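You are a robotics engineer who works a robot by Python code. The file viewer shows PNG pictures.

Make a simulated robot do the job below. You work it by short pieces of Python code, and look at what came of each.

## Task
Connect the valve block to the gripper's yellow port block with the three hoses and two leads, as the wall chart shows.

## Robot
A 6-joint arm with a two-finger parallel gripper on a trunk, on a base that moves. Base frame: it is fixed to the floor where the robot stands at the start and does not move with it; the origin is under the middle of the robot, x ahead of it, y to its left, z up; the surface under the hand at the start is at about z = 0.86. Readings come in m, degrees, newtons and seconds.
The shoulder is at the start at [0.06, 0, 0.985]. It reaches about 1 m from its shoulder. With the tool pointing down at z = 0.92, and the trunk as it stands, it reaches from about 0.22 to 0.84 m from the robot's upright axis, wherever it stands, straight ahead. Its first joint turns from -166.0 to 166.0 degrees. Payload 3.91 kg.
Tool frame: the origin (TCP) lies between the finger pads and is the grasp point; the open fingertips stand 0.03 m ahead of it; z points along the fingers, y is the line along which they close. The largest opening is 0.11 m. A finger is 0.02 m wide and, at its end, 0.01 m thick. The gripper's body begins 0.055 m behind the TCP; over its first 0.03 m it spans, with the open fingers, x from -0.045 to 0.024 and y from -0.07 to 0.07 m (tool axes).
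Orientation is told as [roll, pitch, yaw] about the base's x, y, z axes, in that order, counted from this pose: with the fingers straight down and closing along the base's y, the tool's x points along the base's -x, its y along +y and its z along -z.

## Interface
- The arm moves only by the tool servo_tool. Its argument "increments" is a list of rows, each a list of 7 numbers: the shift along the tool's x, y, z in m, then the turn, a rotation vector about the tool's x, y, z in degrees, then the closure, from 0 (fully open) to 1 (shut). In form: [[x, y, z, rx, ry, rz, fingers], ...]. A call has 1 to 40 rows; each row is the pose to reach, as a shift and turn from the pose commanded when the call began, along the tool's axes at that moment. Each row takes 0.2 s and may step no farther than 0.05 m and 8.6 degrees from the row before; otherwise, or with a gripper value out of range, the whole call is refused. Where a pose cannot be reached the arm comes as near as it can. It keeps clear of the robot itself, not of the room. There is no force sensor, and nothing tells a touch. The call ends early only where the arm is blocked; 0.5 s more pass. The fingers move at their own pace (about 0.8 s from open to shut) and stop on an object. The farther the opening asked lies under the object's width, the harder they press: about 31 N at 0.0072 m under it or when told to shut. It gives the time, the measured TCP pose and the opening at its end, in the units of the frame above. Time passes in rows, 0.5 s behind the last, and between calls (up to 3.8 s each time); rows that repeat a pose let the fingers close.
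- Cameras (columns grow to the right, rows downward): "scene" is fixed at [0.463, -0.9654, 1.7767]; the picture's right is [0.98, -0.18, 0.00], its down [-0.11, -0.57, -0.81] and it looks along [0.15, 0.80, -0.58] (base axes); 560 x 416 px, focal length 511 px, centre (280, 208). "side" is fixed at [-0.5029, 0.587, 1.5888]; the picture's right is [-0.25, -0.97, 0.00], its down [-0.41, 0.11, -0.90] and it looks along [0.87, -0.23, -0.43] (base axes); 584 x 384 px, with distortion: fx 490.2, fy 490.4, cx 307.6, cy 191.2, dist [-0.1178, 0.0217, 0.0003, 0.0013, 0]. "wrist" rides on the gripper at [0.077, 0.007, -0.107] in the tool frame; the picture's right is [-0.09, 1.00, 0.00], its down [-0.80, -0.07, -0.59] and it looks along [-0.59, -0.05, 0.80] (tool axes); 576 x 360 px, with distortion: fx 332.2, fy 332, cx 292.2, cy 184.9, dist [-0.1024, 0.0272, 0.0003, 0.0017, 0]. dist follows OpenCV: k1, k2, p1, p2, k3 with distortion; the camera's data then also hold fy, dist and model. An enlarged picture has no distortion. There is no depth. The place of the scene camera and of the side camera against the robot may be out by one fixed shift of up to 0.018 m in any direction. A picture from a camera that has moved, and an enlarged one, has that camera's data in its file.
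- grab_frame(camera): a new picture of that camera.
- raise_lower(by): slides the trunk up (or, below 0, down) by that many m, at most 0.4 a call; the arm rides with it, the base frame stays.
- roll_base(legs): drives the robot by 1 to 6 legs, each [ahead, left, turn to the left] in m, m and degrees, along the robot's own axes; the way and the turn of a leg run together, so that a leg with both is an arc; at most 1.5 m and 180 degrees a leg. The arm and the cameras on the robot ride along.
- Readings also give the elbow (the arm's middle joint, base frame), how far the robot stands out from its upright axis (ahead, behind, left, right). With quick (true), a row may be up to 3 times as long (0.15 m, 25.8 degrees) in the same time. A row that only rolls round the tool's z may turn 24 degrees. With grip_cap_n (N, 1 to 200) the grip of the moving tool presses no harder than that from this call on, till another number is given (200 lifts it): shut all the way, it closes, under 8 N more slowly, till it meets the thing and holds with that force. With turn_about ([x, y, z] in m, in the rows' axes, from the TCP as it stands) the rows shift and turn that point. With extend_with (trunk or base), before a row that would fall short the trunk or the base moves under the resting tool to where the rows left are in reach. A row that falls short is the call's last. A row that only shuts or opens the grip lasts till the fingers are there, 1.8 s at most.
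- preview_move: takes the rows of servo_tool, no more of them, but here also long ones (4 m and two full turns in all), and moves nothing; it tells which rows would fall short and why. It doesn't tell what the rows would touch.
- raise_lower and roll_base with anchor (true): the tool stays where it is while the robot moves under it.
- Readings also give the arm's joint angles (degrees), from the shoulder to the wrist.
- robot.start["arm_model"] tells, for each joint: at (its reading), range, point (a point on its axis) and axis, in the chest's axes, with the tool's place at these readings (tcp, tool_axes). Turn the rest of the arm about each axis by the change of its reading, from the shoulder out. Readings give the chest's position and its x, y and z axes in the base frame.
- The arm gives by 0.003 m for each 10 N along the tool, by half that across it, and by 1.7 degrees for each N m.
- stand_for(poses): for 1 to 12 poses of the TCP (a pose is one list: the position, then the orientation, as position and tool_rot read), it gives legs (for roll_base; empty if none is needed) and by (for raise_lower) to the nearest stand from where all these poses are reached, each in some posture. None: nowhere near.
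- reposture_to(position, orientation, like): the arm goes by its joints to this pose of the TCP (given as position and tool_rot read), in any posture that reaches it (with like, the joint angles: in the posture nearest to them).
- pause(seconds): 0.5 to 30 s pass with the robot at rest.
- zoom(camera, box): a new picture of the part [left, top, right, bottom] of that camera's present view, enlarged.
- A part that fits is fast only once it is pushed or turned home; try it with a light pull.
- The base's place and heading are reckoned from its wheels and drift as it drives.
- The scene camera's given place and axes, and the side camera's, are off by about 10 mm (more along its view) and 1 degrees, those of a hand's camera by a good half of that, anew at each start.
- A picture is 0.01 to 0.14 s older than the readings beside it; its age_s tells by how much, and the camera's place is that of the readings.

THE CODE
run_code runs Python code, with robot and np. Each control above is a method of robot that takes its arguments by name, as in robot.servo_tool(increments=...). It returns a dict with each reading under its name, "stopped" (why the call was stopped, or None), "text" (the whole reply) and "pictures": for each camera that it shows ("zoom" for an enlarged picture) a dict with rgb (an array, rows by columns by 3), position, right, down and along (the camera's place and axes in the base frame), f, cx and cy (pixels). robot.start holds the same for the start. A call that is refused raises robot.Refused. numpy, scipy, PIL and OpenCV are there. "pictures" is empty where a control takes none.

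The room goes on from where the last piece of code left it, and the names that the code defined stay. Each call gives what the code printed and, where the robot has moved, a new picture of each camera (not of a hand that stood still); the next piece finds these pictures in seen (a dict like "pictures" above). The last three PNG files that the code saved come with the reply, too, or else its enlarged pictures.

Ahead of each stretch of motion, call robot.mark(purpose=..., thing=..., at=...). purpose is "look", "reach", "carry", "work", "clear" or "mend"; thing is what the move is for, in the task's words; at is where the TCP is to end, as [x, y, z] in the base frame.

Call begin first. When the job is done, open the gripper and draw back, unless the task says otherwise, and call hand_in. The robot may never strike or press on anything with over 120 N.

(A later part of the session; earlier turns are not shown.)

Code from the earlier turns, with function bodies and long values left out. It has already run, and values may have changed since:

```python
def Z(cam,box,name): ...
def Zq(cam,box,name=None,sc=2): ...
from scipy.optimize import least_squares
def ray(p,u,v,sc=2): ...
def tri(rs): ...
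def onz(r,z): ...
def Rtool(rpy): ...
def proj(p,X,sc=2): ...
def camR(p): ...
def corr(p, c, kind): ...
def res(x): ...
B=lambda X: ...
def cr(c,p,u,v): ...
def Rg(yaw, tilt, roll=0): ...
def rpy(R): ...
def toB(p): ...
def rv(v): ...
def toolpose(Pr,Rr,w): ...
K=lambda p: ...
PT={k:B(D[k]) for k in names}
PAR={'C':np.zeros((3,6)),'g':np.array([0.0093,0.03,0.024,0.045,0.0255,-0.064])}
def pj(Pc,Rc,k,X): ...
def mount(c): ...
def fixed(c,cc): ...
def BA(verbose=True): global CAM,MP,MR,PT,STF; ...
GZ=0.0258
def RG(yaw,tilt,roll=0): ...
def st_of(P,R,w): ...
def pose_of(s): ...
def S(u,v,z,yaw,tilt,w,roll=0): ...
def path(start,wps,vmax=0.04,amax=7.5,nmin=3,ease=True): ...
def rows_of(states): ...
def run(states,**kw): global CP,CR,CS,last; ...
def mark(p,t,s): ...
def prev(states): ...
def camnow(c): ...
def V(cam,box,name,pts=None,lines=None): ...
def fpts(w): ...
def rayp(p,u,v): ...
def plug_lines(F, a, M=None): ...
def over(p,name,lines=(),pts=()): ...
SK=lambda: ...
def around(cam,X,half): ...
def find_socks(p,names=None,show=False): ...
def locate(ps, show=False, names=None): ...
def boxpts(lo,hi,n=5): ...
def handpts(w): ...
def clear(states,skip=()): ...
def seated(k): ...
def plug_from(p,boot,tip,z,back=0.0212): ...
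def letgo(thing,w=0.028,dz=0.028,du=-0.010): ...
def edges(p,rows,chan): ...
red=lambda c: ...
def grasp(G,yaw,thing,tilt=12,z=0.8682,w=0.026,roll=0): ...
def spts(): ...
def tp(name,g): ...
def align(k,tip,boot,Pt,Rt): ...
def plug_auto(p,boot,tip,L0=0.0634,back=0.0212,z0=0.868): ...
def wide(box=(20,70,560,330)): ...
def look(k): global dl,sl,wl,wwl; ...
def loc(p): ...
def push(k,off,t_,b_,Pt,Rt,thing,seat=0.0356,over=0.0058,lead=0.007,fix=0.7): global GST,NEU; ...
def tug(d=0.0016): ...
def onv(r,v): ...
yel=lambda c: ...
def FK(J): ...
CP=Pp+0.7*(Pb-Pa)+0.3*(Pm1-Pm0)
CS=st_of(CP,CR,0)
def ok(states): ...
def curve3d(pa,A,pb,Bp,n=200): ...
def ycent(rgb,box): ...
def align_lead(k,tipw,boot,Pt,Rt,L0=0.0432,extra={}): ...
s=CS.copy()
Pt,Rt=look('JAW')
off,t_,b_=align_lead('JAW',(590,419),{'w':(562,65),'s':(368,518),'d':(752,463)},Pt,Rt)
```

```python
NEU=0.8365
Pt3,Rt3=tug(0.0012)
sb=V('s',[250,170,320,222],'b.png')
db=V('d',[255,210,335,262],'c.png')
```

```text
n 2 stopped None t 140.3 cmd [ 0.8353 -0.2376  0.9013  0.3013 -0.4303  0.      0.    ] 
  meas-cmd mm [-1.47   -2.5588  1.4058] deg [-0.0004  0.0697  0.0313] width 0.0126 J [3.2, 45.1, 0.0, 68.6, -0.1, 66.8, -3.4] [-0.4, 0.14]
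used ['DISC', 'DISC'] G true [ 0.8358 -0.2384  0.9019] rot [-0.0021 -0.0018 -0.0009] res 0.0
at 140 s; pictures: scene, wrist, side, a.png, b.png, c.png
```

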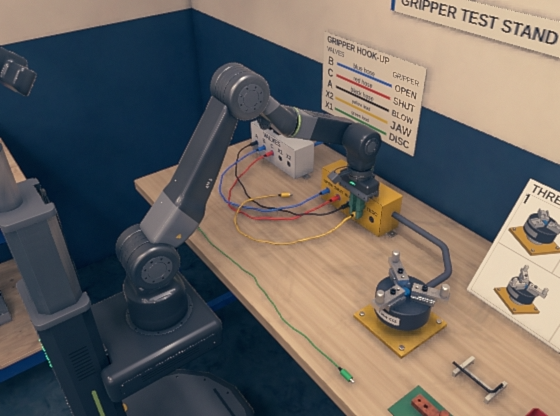

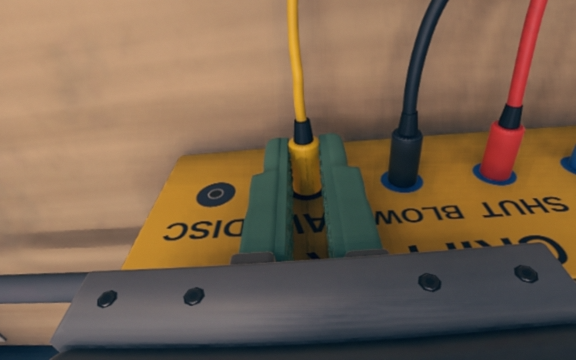

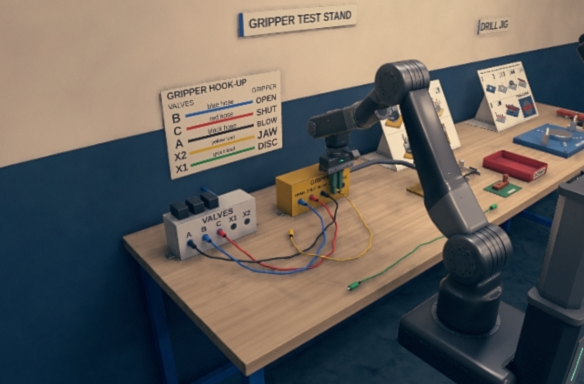

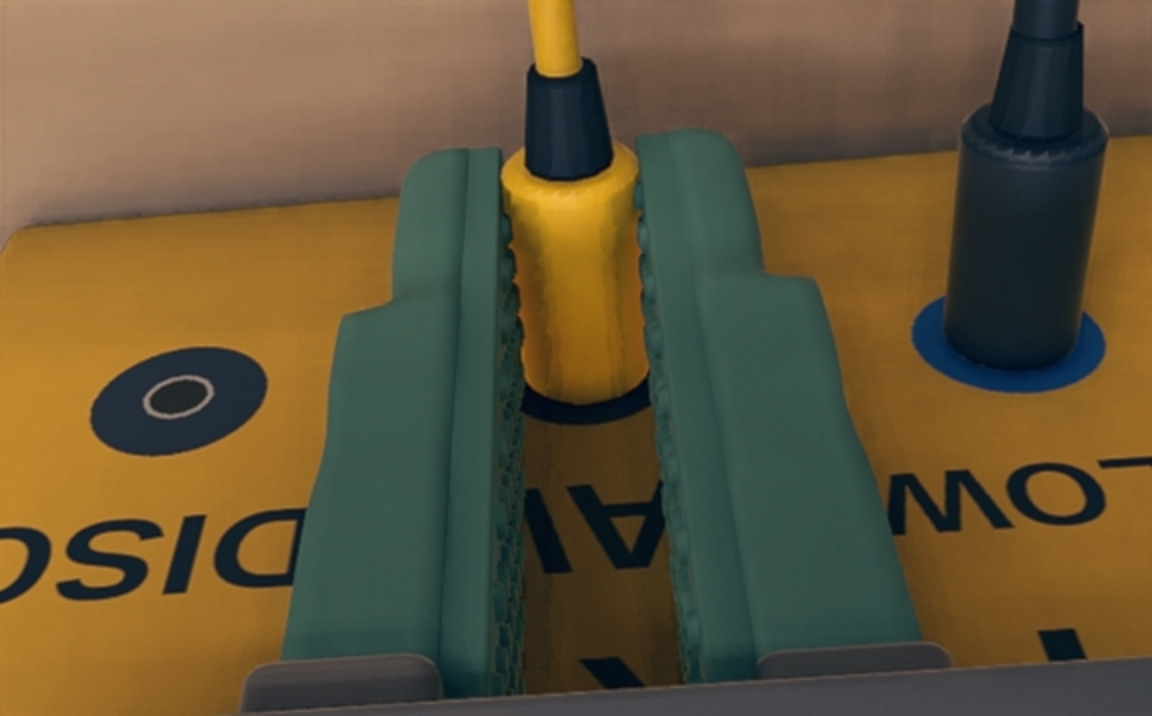

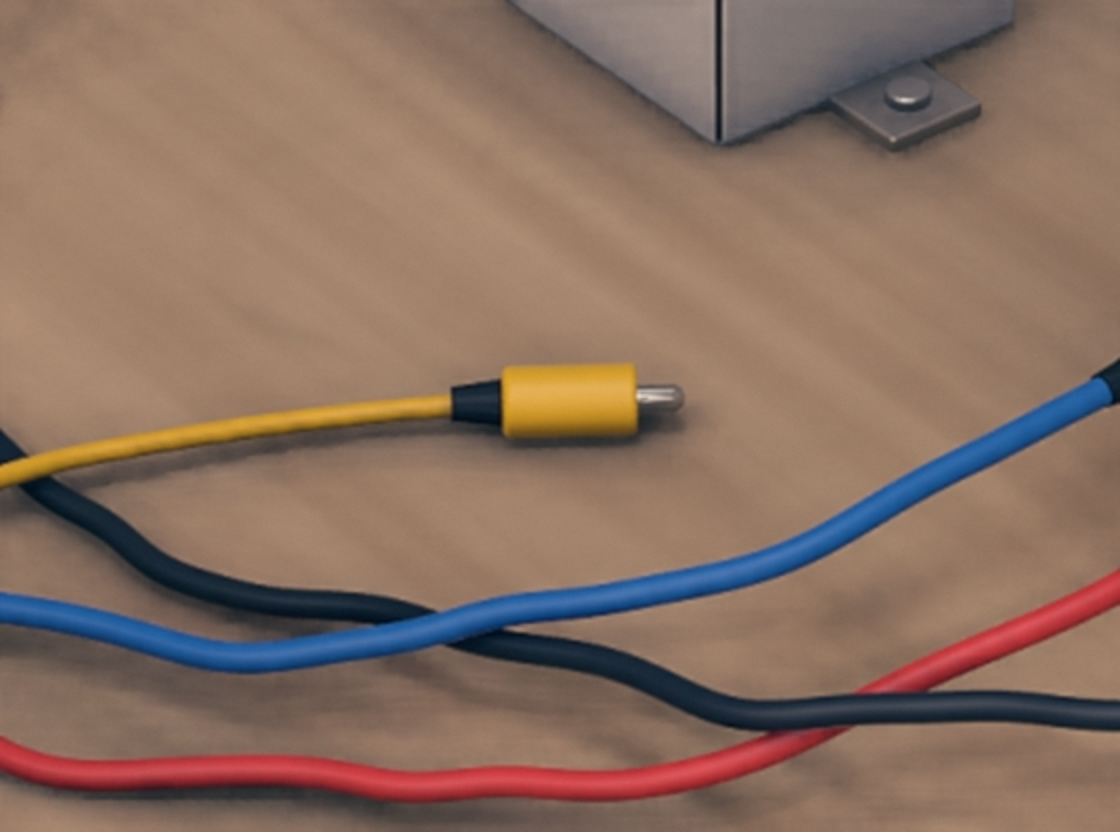

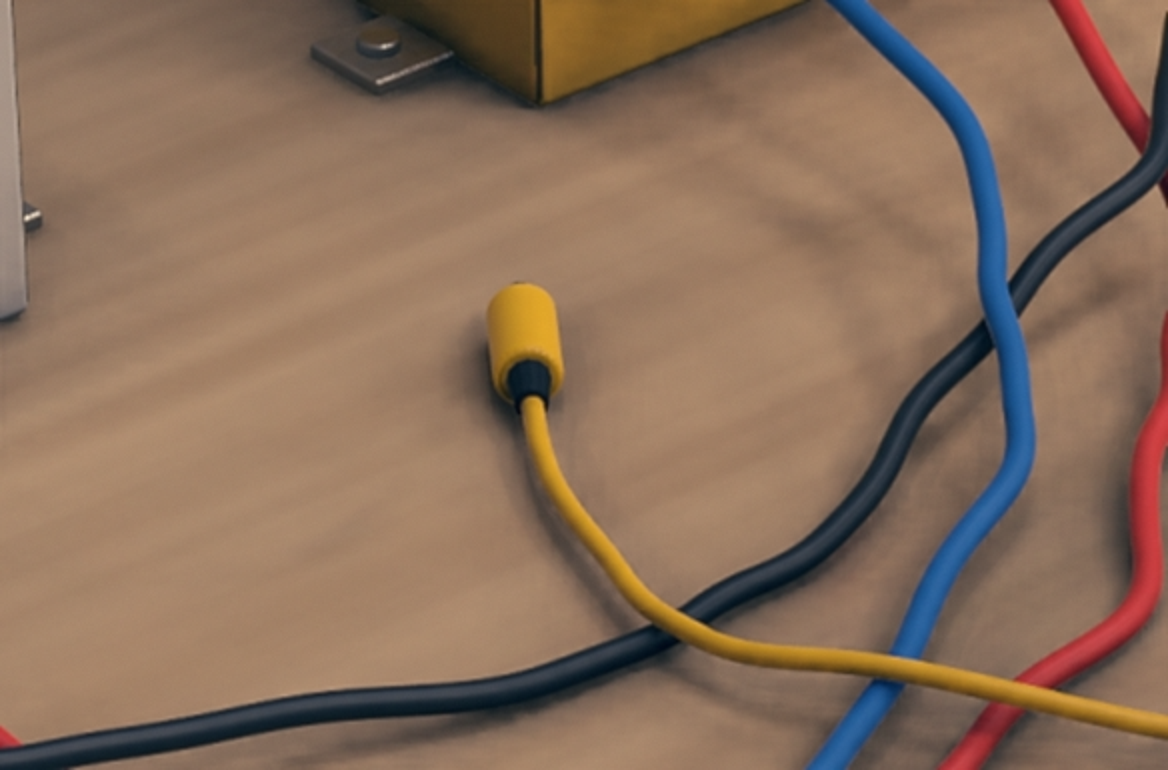

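```python
bY=tri([rayp(sb,451,404),rayp(db,532,404)]); print(bY)
G,yaw=plug_from(sb,(451,404),(671,397),0.8676)
print('tip by side',tri([rayp(sb,671,397),rayp(db,520,293)]))
r=letgo('yellow lead',w=0.027,du=-0.014); seated('JAW')
h=S(G[0]+0.002,G[1]+0.001,0.868+0.030,yaw,12,0.034)
pp=path(CS,[S(0.78,-0.20,0.955,-5,4,0.034),S(G[0],G[1]-0.04,0.945,yaw+3,11,0.034),h],vmax=0.04)
clear(pp); t=ok(pp); assert t.startswith('every row'),t
mark('reach','yellow lead',h)
r=run(pp)
wa=V('w',[205,55,397,175],'a.png')
sh=V('s',around('s',CP,40),'b.png',{**spts(),**fpts(0.034)})
dh=V('d',around('d',CP,40),'c.png',{**spts(),**fpts(0.034)})
```

```text
(array([0.7474, 0.0153, 0.8675]), [0.00010144620519331114, 0.00010144620519310005])
boot [0.7472 0.0151 0.8676] tip [ 0.7824 -0.009   0.8676] len 0.0426 G [0.7647 0.0031 0.8676] yaw -34.3
tip by side (array([ 0.7822, -0.0093,  0.868 ]), [0.00011313194069954723, 0.00011313194069958499])
n 3 stopped None t 141.8 cmd [ 0.8213 -0.2376  0.9293  0.3013 -0.4303  0.      0.027 ] 
  meas-cmd mm [-2.5965 -1.3932  0.3058] deg [ 0.0002 -0.0303  0.0313] width 0.0265 J [3.5, 41.4, 0.0, 70.3, -0.1, 68.7, -3.6] [-0.4, 0.14]
clearance mm {'yellow': 20.8, 'plugBLOW': 19.6, 'plugJAW': 15.7}
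n 10 stopped None t 145.0 cmd [  0.7667   0.0041   0.898  -34.3242  12.       0.       0.034 ] 
  meas-cmd mm [-1.6419 -1.0758 -0.3362] deg [-0.2179  0.0276  0.0151] width 0.0335 J [-27.5, 36.6, 0.0, 88.6, -14.1, 49.9, 70.4] [-0.4, 0.14]
b.png s2 [389.8  86.6]
b.png s1 [391.5 134.7]
b.png s-1 [395.8 256.1]
b.png s-2 [397.7 307.9]
b.png f11 [551.  494.9]
b.png f1-1 [556.7 580.5]
b.png f-11 [634.  477.4]
b.png f-1-1 [641.1 562.8]
c.png s2 [347.7 213.4]
c.png s1 [458.7 207.9]
c.png s-1 [727.5 194.8]
c.png s-2 [837.5 189.5]
c.png f11 [502.6 533.7]
c.png f1-1 [676.1 524.5]
c.png f-11 [496.6 470.5]
c.png f-1-1 [668.3 461.5]
at 145 s; pictures: scene, wrist, side, a.png, b.png, c.png
```

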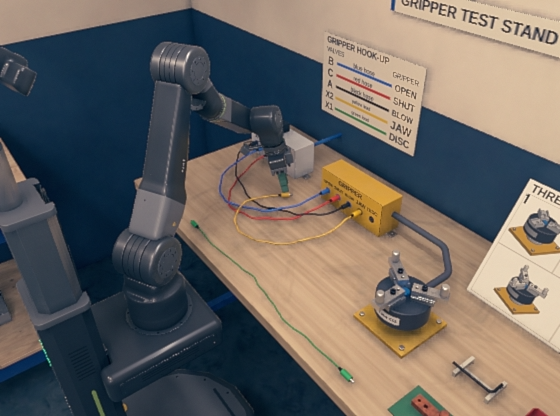

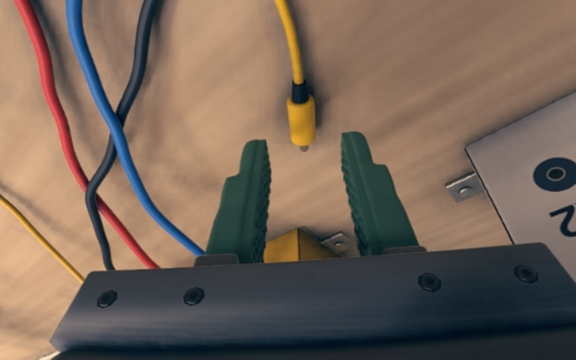

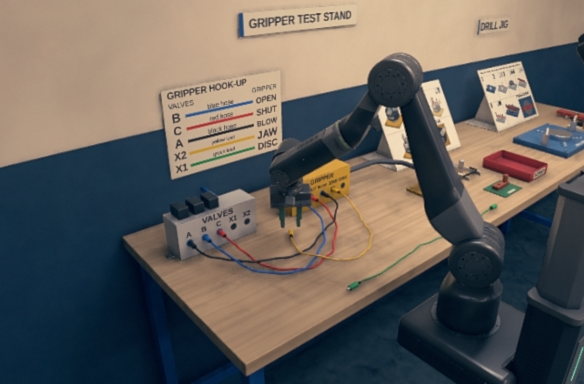

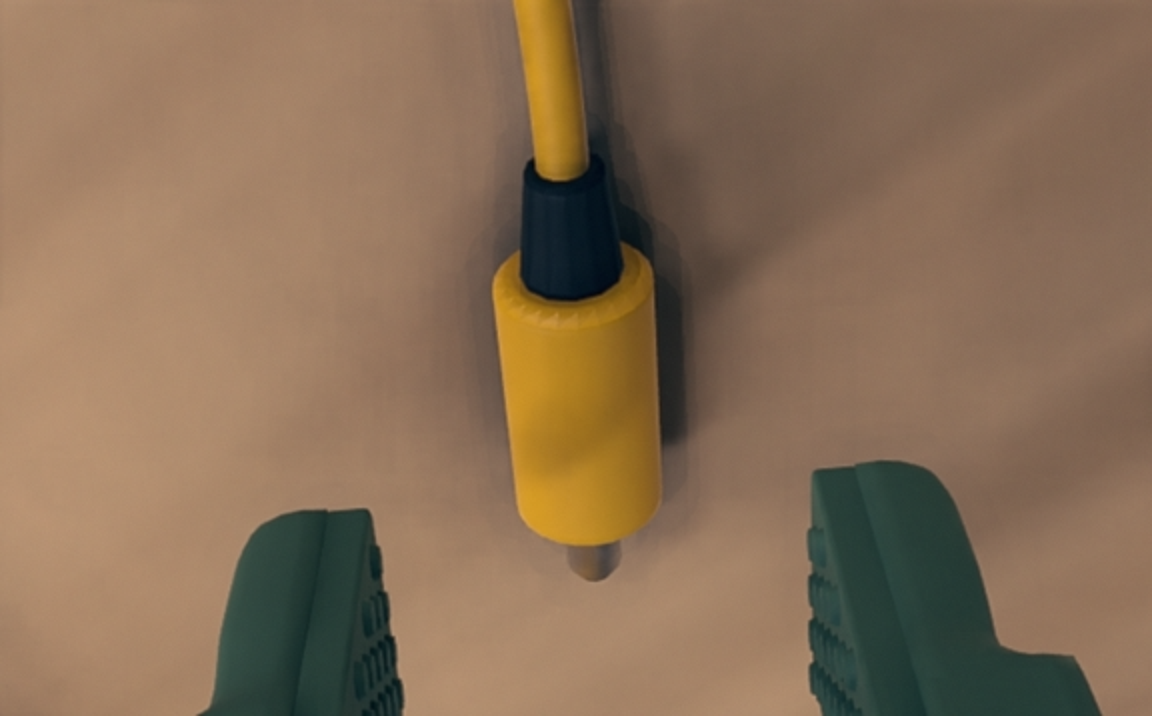

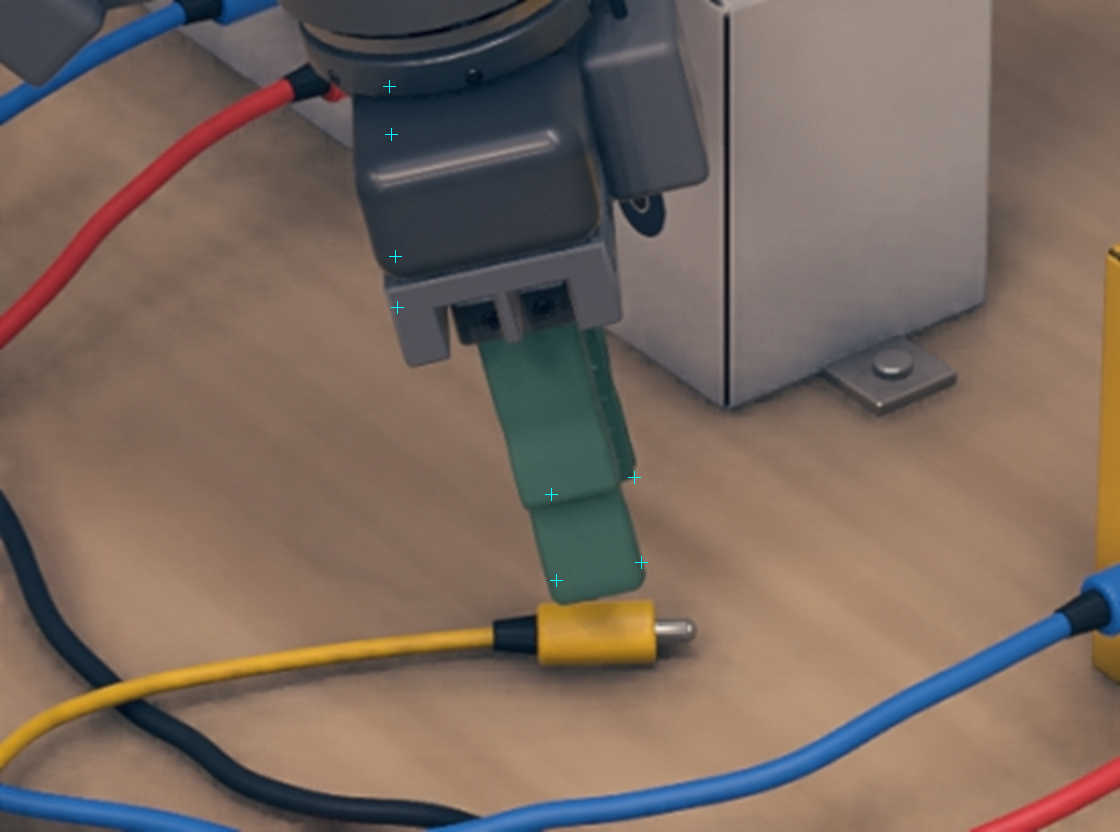

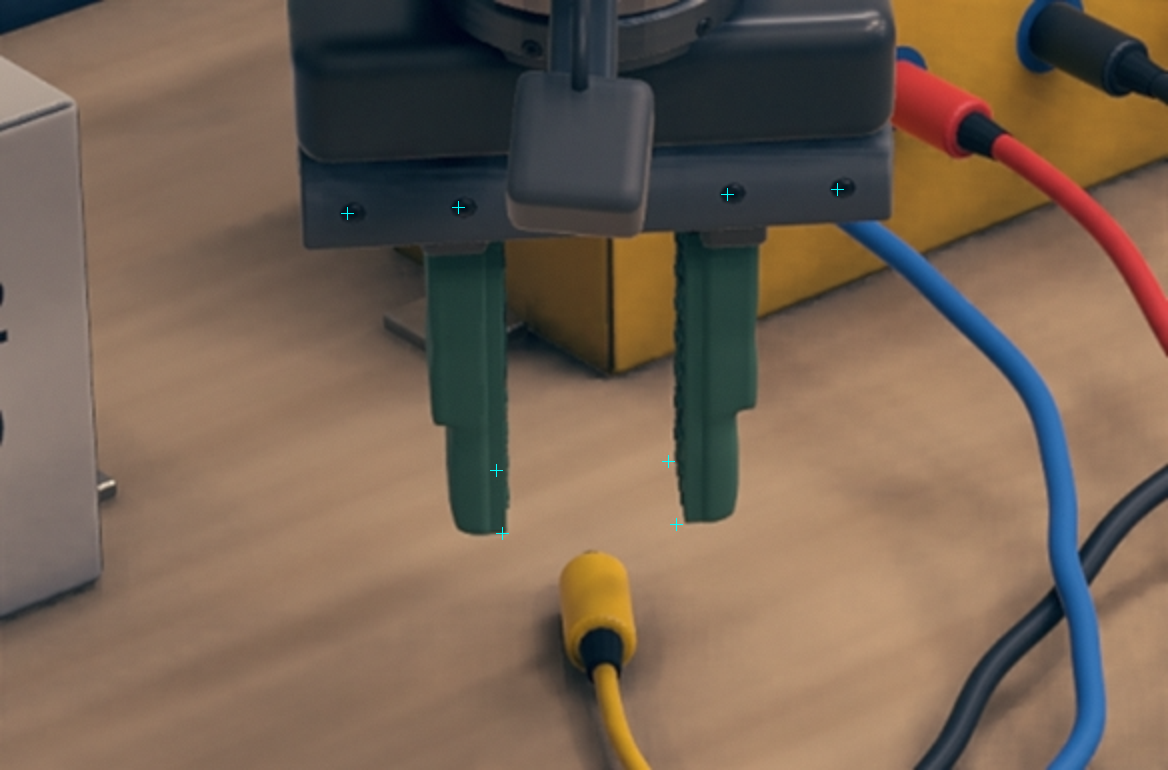

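```python
G,yaw=plug_from(wa,(564,169),(594,555),0.8672)
r=grasp(G,yaw,'yellow lead',z=0.8673)
wg=V('w',[225,105,385,265],'a.png')
assert 0.0115<r['width']<0.0135
```

```text
boot [0.7487 0.0162 0.8672] tip [ 0.7836 -0.0082  0.8672] len 0.0425 G [0.7661 0.0041 0.8672] yaw -35.0
clearance mm {'table': -0.1}
n 5 stopped None t 147.1 cmd [  0.7661   0.0041   0.8673 -34.9507  12.       0.       0.    ] 
  meas-cmd mm [-1.617  -1.0375  0.4638] deg [-0.      0.      0.1833] width 0.0126 J [-27.4, 39.4, 0.0, 90.3, -14.9, 45.5, 72.3] [-0.4, 0.14]
at 147 s; pictures: scene, wrist, side, a.png
```

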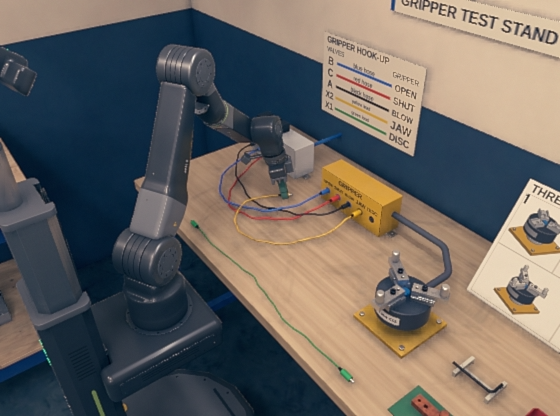

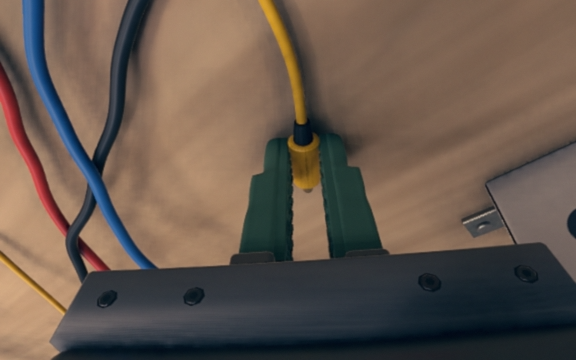

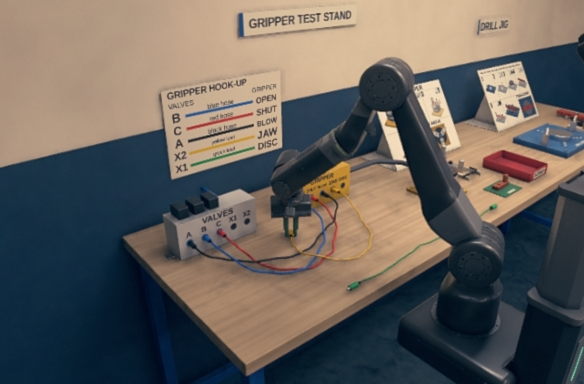

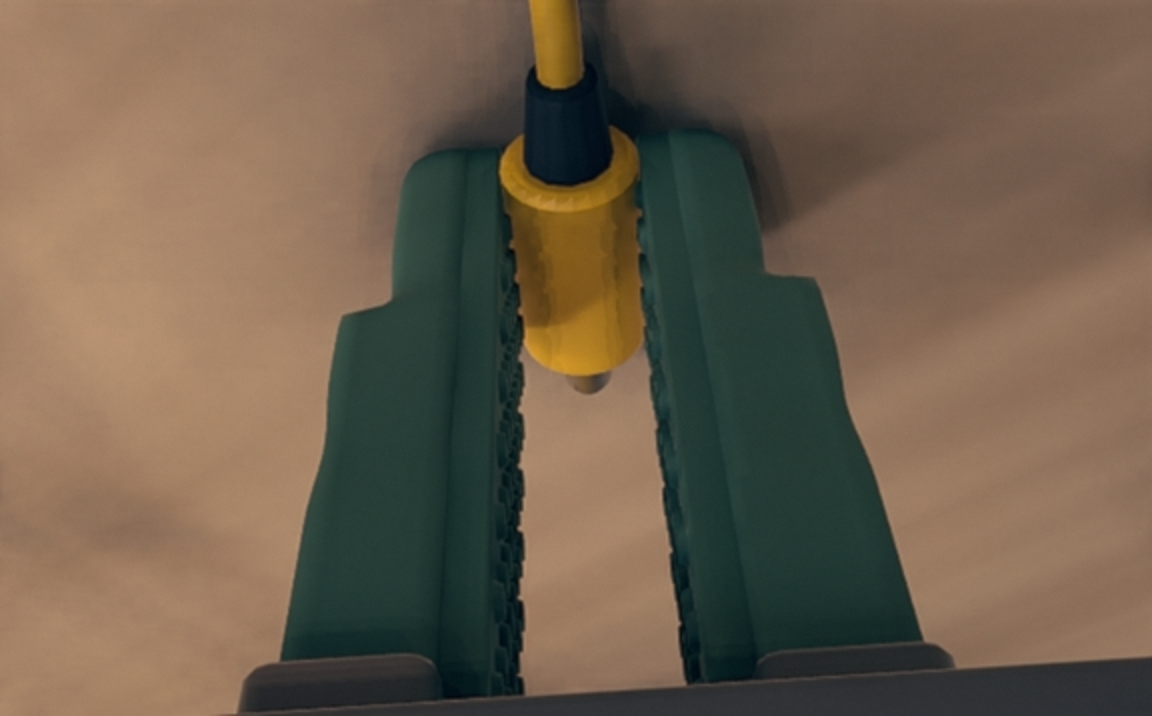

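```python
pre=S(0.8484-0.0245-0.008,PT['X2'][1]+0.0012,0.9045,0.2,12,0)
pp=path(CS,[S(0.772,0.02,0.895,-29,12,0),S(0.795,0.088,0.908,-4,12,0),pre],vmax=0.03)
clear(pp); t=ok(pp); assert t.startswith('every row'),t
mark('carry','yellow lead',pre)
r=run(pp)
Pt,Rt=look('X2')
```

```text
clearance mm {'table': 3.5, 'valve': 21.4}
n 8 stopped None t 149.2 cmd [ 0.8159  0.0968  0.9045  0.2    12.      0.      0.    ] 
  meas-cmd mm [-1.506  -2.9476 -1.8362] deg [-0.098   0.3    -0.3879] width 0.0126 J [-31.5, 42.6, 0.0, 75.3, -7.8, 52.2, 35.8] [-0.4, 0.14]
b.png X2 [666.  363.9]
c.png X2 [483.2 326.6]
used ['X1', 'X1', 'X2'] G true [0.814  0.0945 0.9044] rot [ 0.0116  0.0034 -0.0158] res 0.1
at 149 s; pictures: scene, wrist, side, a.png, b.png, c.png
```

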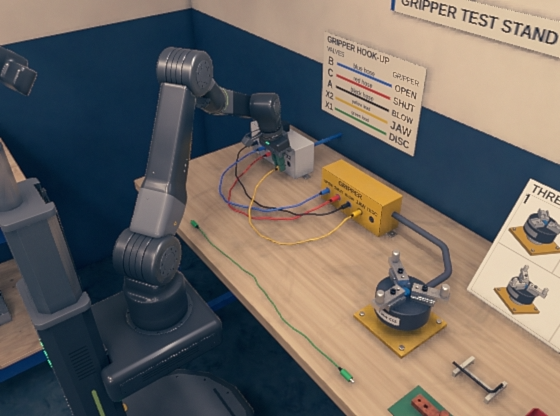

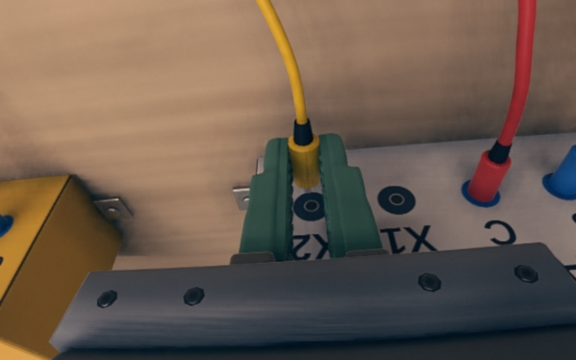

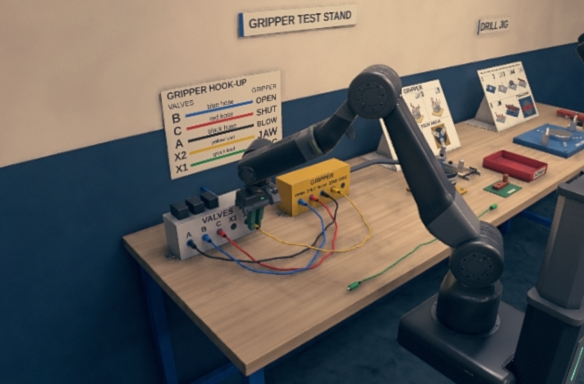

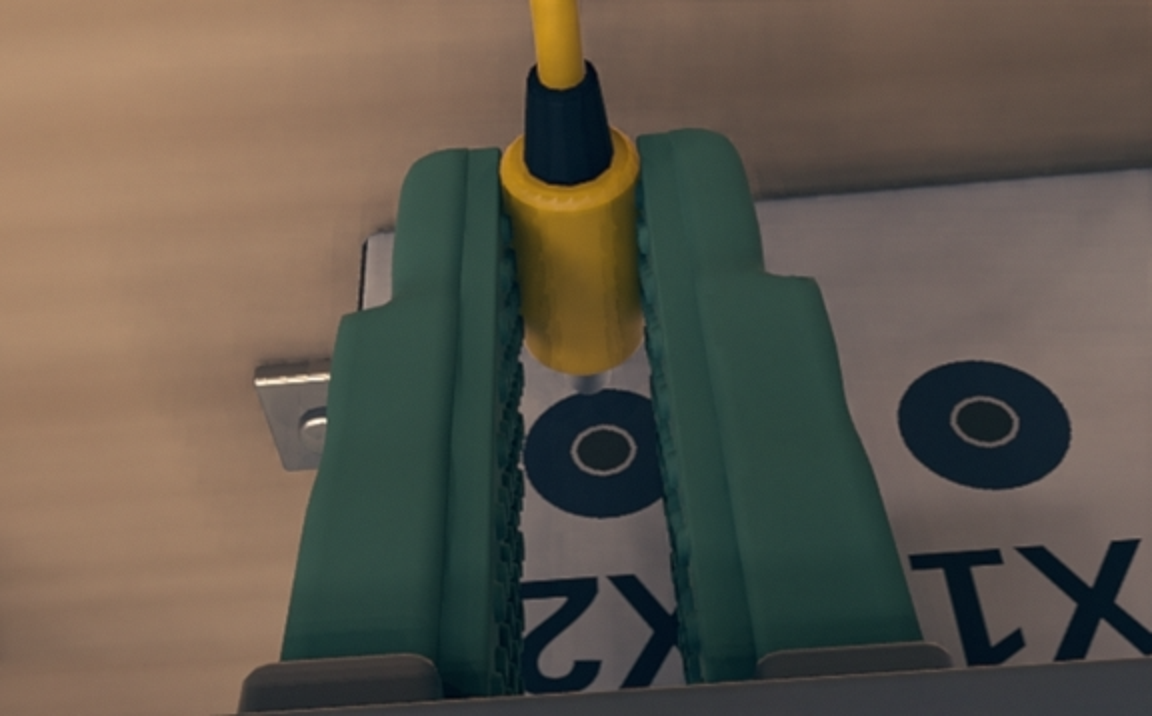

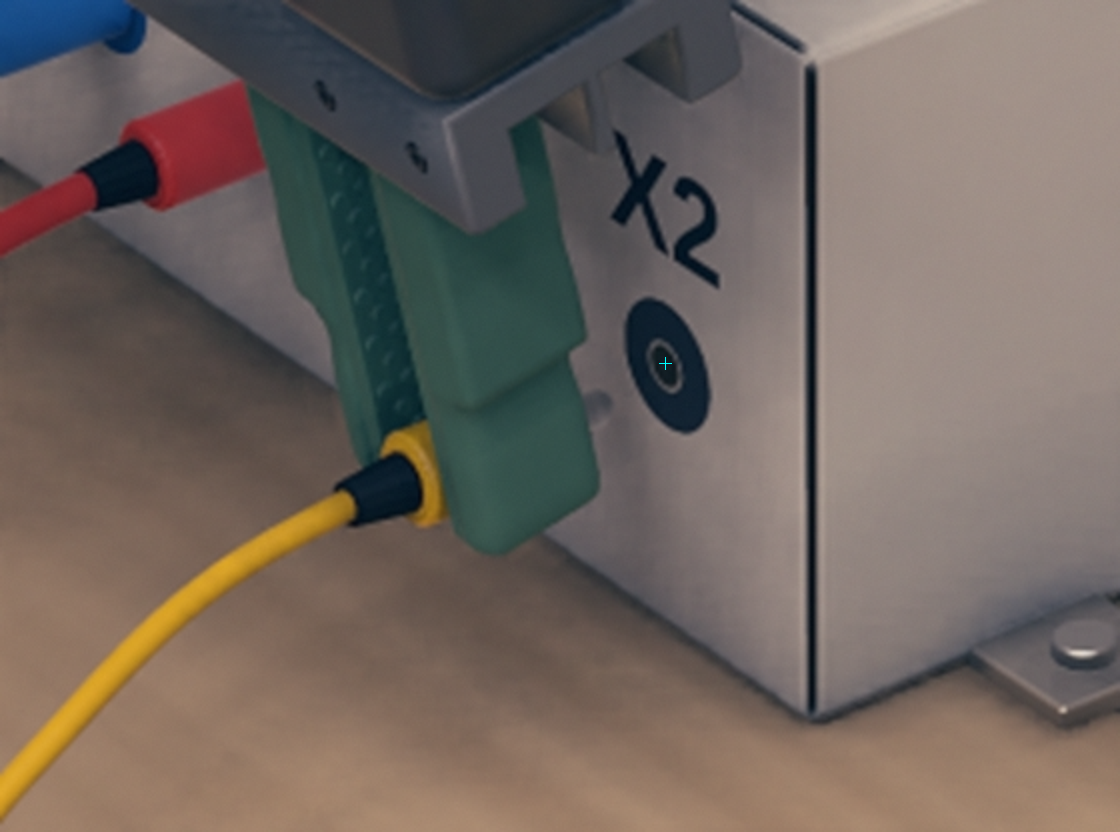

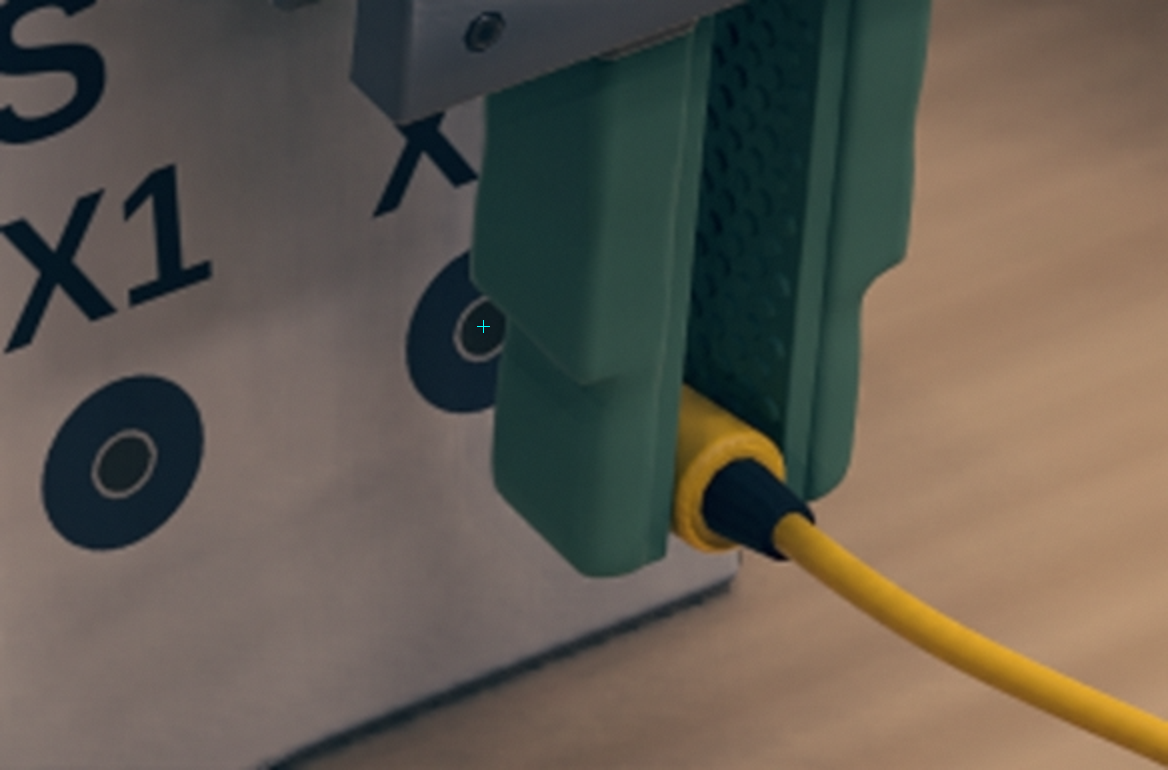

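```python
off,t_,b_=align_lead('X2',(588,372),{'w':(561,74),'s':(345,505),'d':(793,534)},Pt,Rt,L0=0.0428,extra={'s':(596,408)})
```

```text
res [-0.1 -1.1  1.1 -0.3 -0.9 -0.9 -0.4 -0.9  0.  -1.   0.4 -0. ] tip [0.8352 0.0945 0.9042] boot [0.7923 0.0945 0.9042] len 0.0429
socket-tip mm [13.1103  1.1079  1.5421] yaw 0.01 pitch up -0.0 tip-G [21.2227 -0.0499 -0.2367] boot-G [-21.707  -0.058  -0.234]
at 149 s; pictures: none, as the robot has not moved
```

```python
off2=off+np.array([0,0,-0.0001])
def push2(k,off,t_,b_,Pt,Rt,thing,seat=0.0356,over=0.005,lead=0.0045,fix=0.5):
    global NEU,GST
    G=Pt+Rt@[0,0,GZ]; a=t_-b_
    dy=-(np.degrees(np.arctan2(a[1],a[0]))-0.2)*fix; dp=-np.degrees(np.arctan2(a[2],a[0]))*fix
    L=(t_-G)[0]
    s=CS.copy(); s[3]+=dy; s[4]+=dp
    s[1]+=off[1]-L*np.radians(dy); s[2]+=off[2]-L*np.radians(dp)
    trav=PT[k][0]-seat-b_[0]; NEU=CS[0]+trav; GST=G[0]+trav
    s1=s.copy(); s1[0]+=lead; s2=s.copy(); s2[0]=NEU+over
    n=int(np.ceil((s2[0]-s1[0])/0.0055)); pp=[s1]+[s1+(s2-s1)*i/n for i in range(1,n+1)]
    print('neutral',round(NEU,4),'expected G at stop',round(GST,4)); mark('work',thing,s2)
    r=run(pp)
    p=V('w',[225,105,385,265],'a.png'); return loc(p)
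Pt2,Rt2=push2('X2',off2,t_,b_,Pt,Rt,'yellow lead')
```

```text
neutral 0.8363 expected G at stop 0.8345
n 5 stopped None t 150.5 cmd [ 0.8413  0.0979  0.9059  0.2946 12.0018  0.      0.    ] 
  meas-cmd mm [-5.7686 -1.4574 -1.0775] deg [-0.2962  0.801  -0.3223] width 0.0126 J [-30.5, 45.2, 0.0, 70.3, -7.2, 55.2, 34.0] [-0.4, 0.14]
used ['X1', 'X1'] G true [0.8381 0.097  0.9021] rot [-0.0039  0.0124  0.0006] res 0.1
at 150 s; pictures: scene, wrist, side, a.png
```

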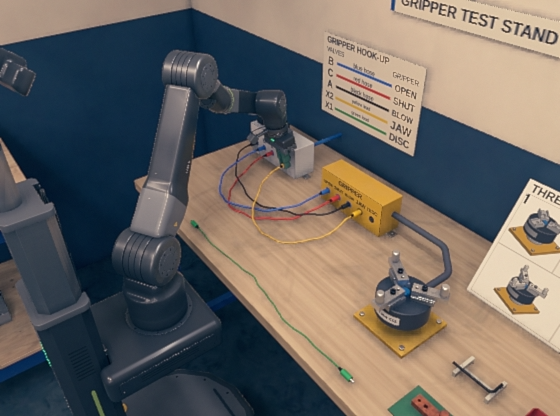

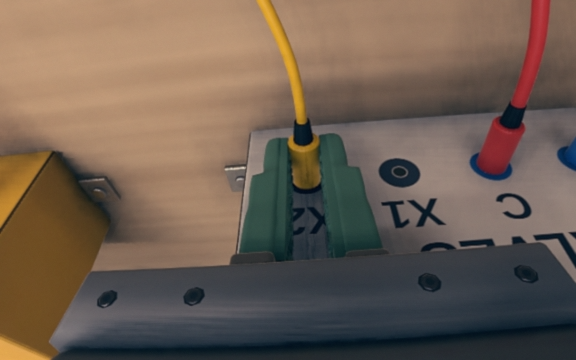

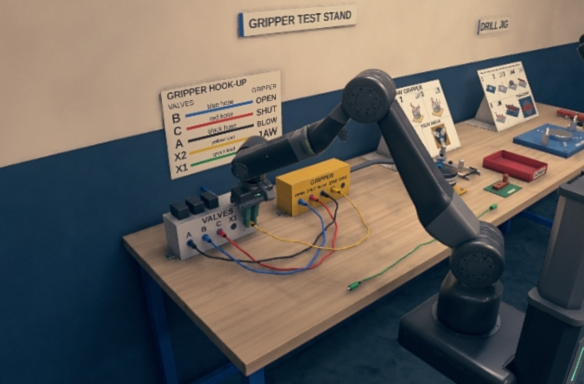

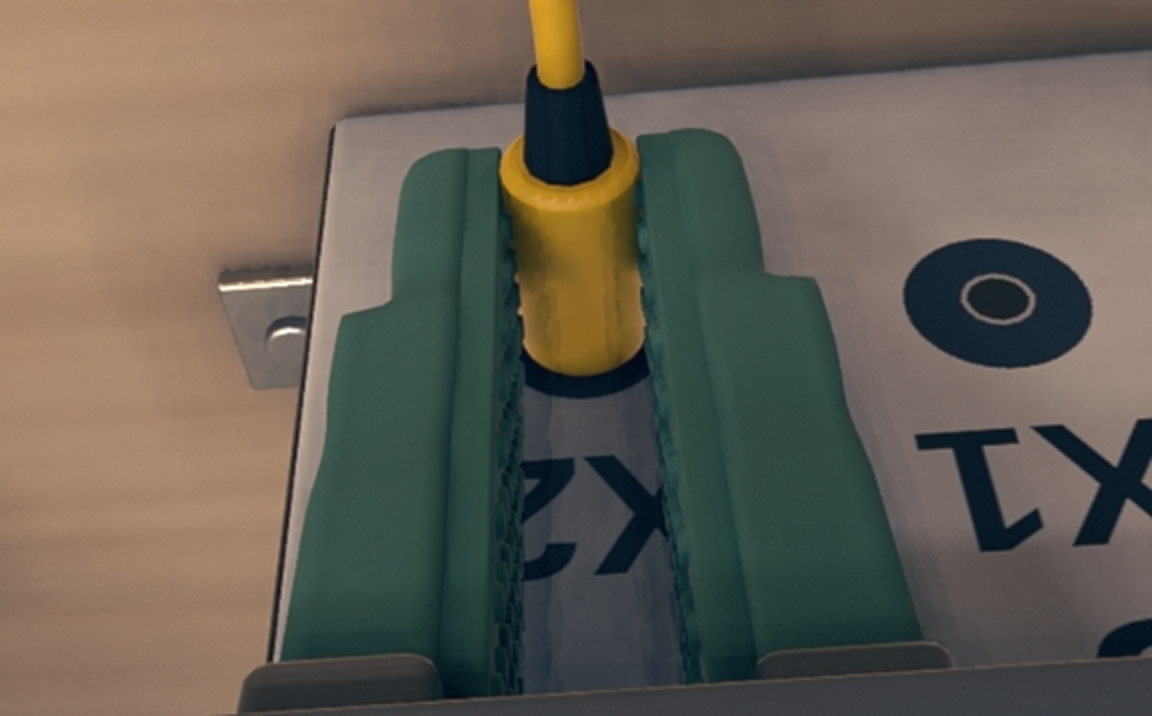

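```python
Pt3,Rt3=tug(0.0012)
db=V('d',[320,260,400,312],'b.png',{k:PT[k] for k in('grn1tip','grn1boot')})
```

```text
n 2 stopped None t 151.7 cmd [ 0.8351  0.0979  0.9059  0.2946 12.0018  0.      0.    ] 
  meas-cmd mm [-0.0158 -1.4613 -1.4775] deg [-0.1947 -0.2988 -0.304 ] width 0.0126 J [-30.7, 44.5, 0.0, 71.6, -7.9, 53.6, 34.7] [-0.4, 0.14]
used ['X1', 'X1'] G true [0.835  0.0959 0.905 ] rot [-0.004   0.0019 -0.0036] res 0.1
b.png grn1tip [397.1 430.8]
b.png grn1boot [587.2 325.8]
at 152 s; pictures: scene, wrist, side, a.png, b.png
```

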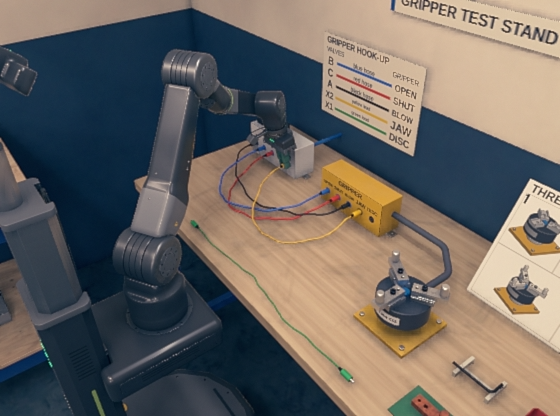

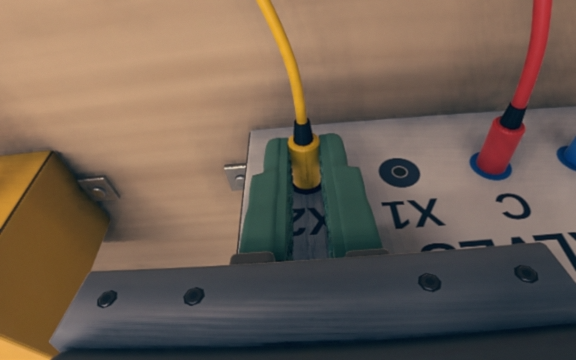

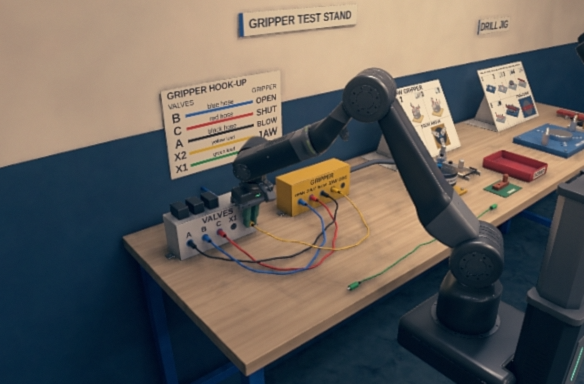

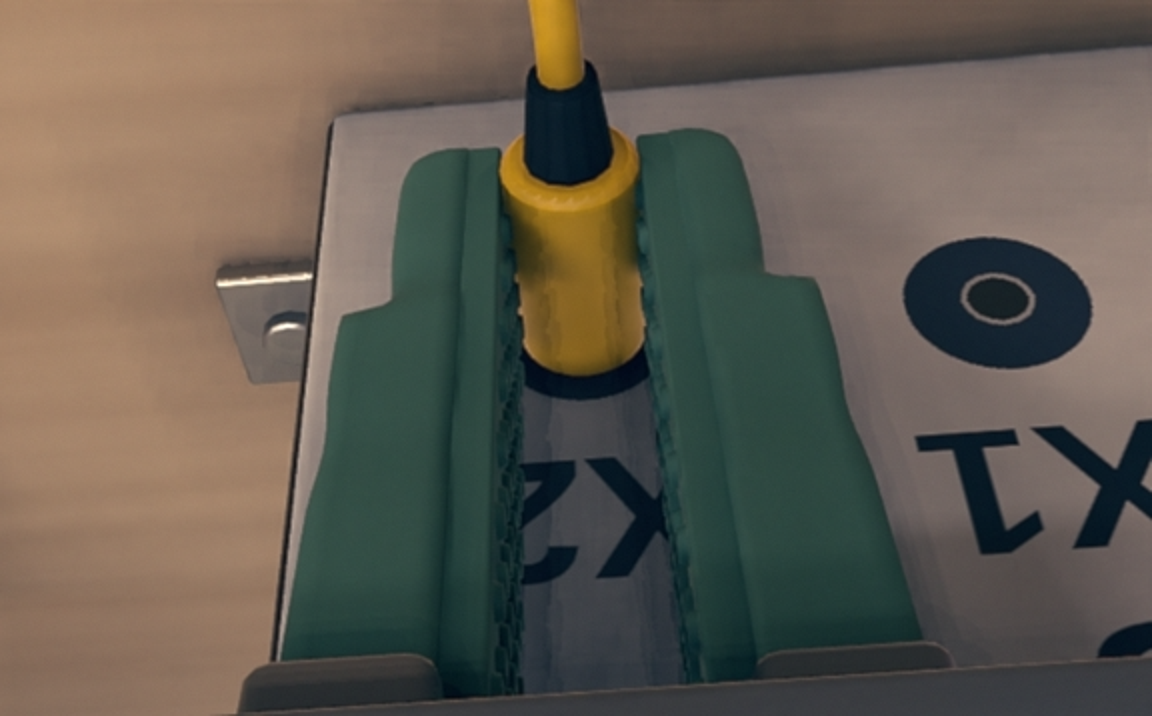

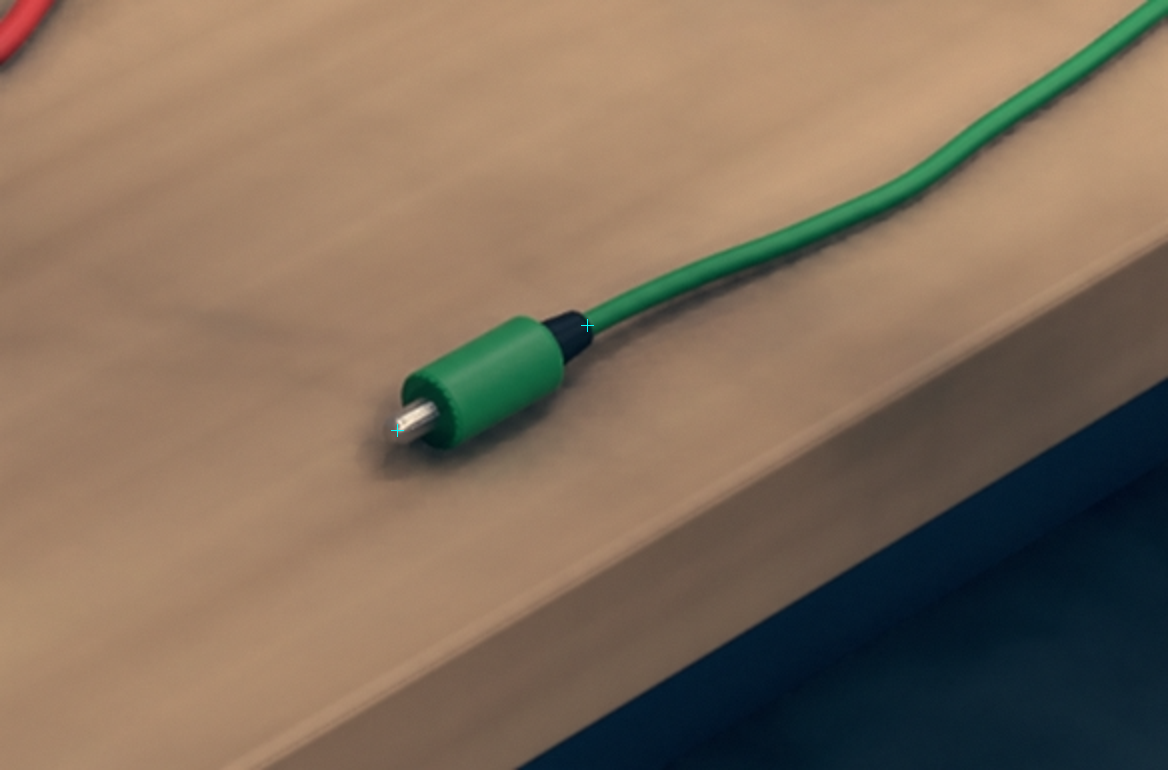

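```python
G,yaw=plug_from(db,(585,326),(402,427),0.8676)
r=letgo('yellow lead',w=0.027); seated('X2')
h=S(G[0]+0.002,G[1]+0.002,0.868+0.030,yaw,12,0.034)
pp=path(CS,[S(0.735,0.075,0.965,18,12,0.034),S(G[0]+0.05,G[1]-0.01,0.94,yaw-10,12,0.034),h],vmax=0.045)
clear(pp); t=ok(pp); assert t.startswith('every row'),t
mark('reach','green lead',h)
r=run(pp)
wa=V('w',[205,55,397,175],'a.png')
sh=V('s',around('s',CP,40),'b.png',{**spts(),**fpts(0.034)})
dh=V('d',around('d',CP,40),'c.png',fpts(0.034))
```

```text
boot [0.4702 0.0205 0.8676] tip [0.4701 0.0636 0.8676] len 0.0431 G [0.4701 0.0417 0.8676] yaw 90.0
n 3 stopped None t 153.5 cmd [ 0.8251  0.0979  0.9339  0.2946 12.0018  0.      0.027 ] 
  meas-cmd mm [-3.1525 -2.8276 -1.2775] deg [ 0.0967  0.3022 -0.1414] width 0.0263 J [-31.1, 41.5, 0.0, 71.7, -7.2, 56.7, 34.5] [-0.4, 0.14]
clearance mm {'valve': 17.6, 'plugX2': 18.7}
n 15 stopped None t 157.6 cmd [ 0.4721  0.0437  0.898  90.0318 12.      0.      0.034 ] 
  meas-cmd mm [-0.7445  0.0625 -0.5362] deg [-0.1     0.     -0.0991] width 0.0339 J [-47.1, 10.0, 0.0, 123.3, 13.1, 38.7, -52.4] [-0.4, 0.14]
b.png s2 [400.4 344.4]
b.png s1 [496.2 306.8]
b.png s-1 [723.8 217.4]
b.png s-2 [815.1 181.5]
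b.png f11 [507.3 575.1]
b.png f1-1 [654.2 514.4]
b.png f-11 [462.5 516.8]
b.png f-1-1 [608.8 457.2]
c.png f11 [653.8 578.2]
c.png f1-1 [508.8 487.8]
c.png f-11 [576.3 601.4]
c.png f-1-1 [431.3 509.6]
at 158 s; pictures: scene, wrist, side, a.png, b.png, c.png
```

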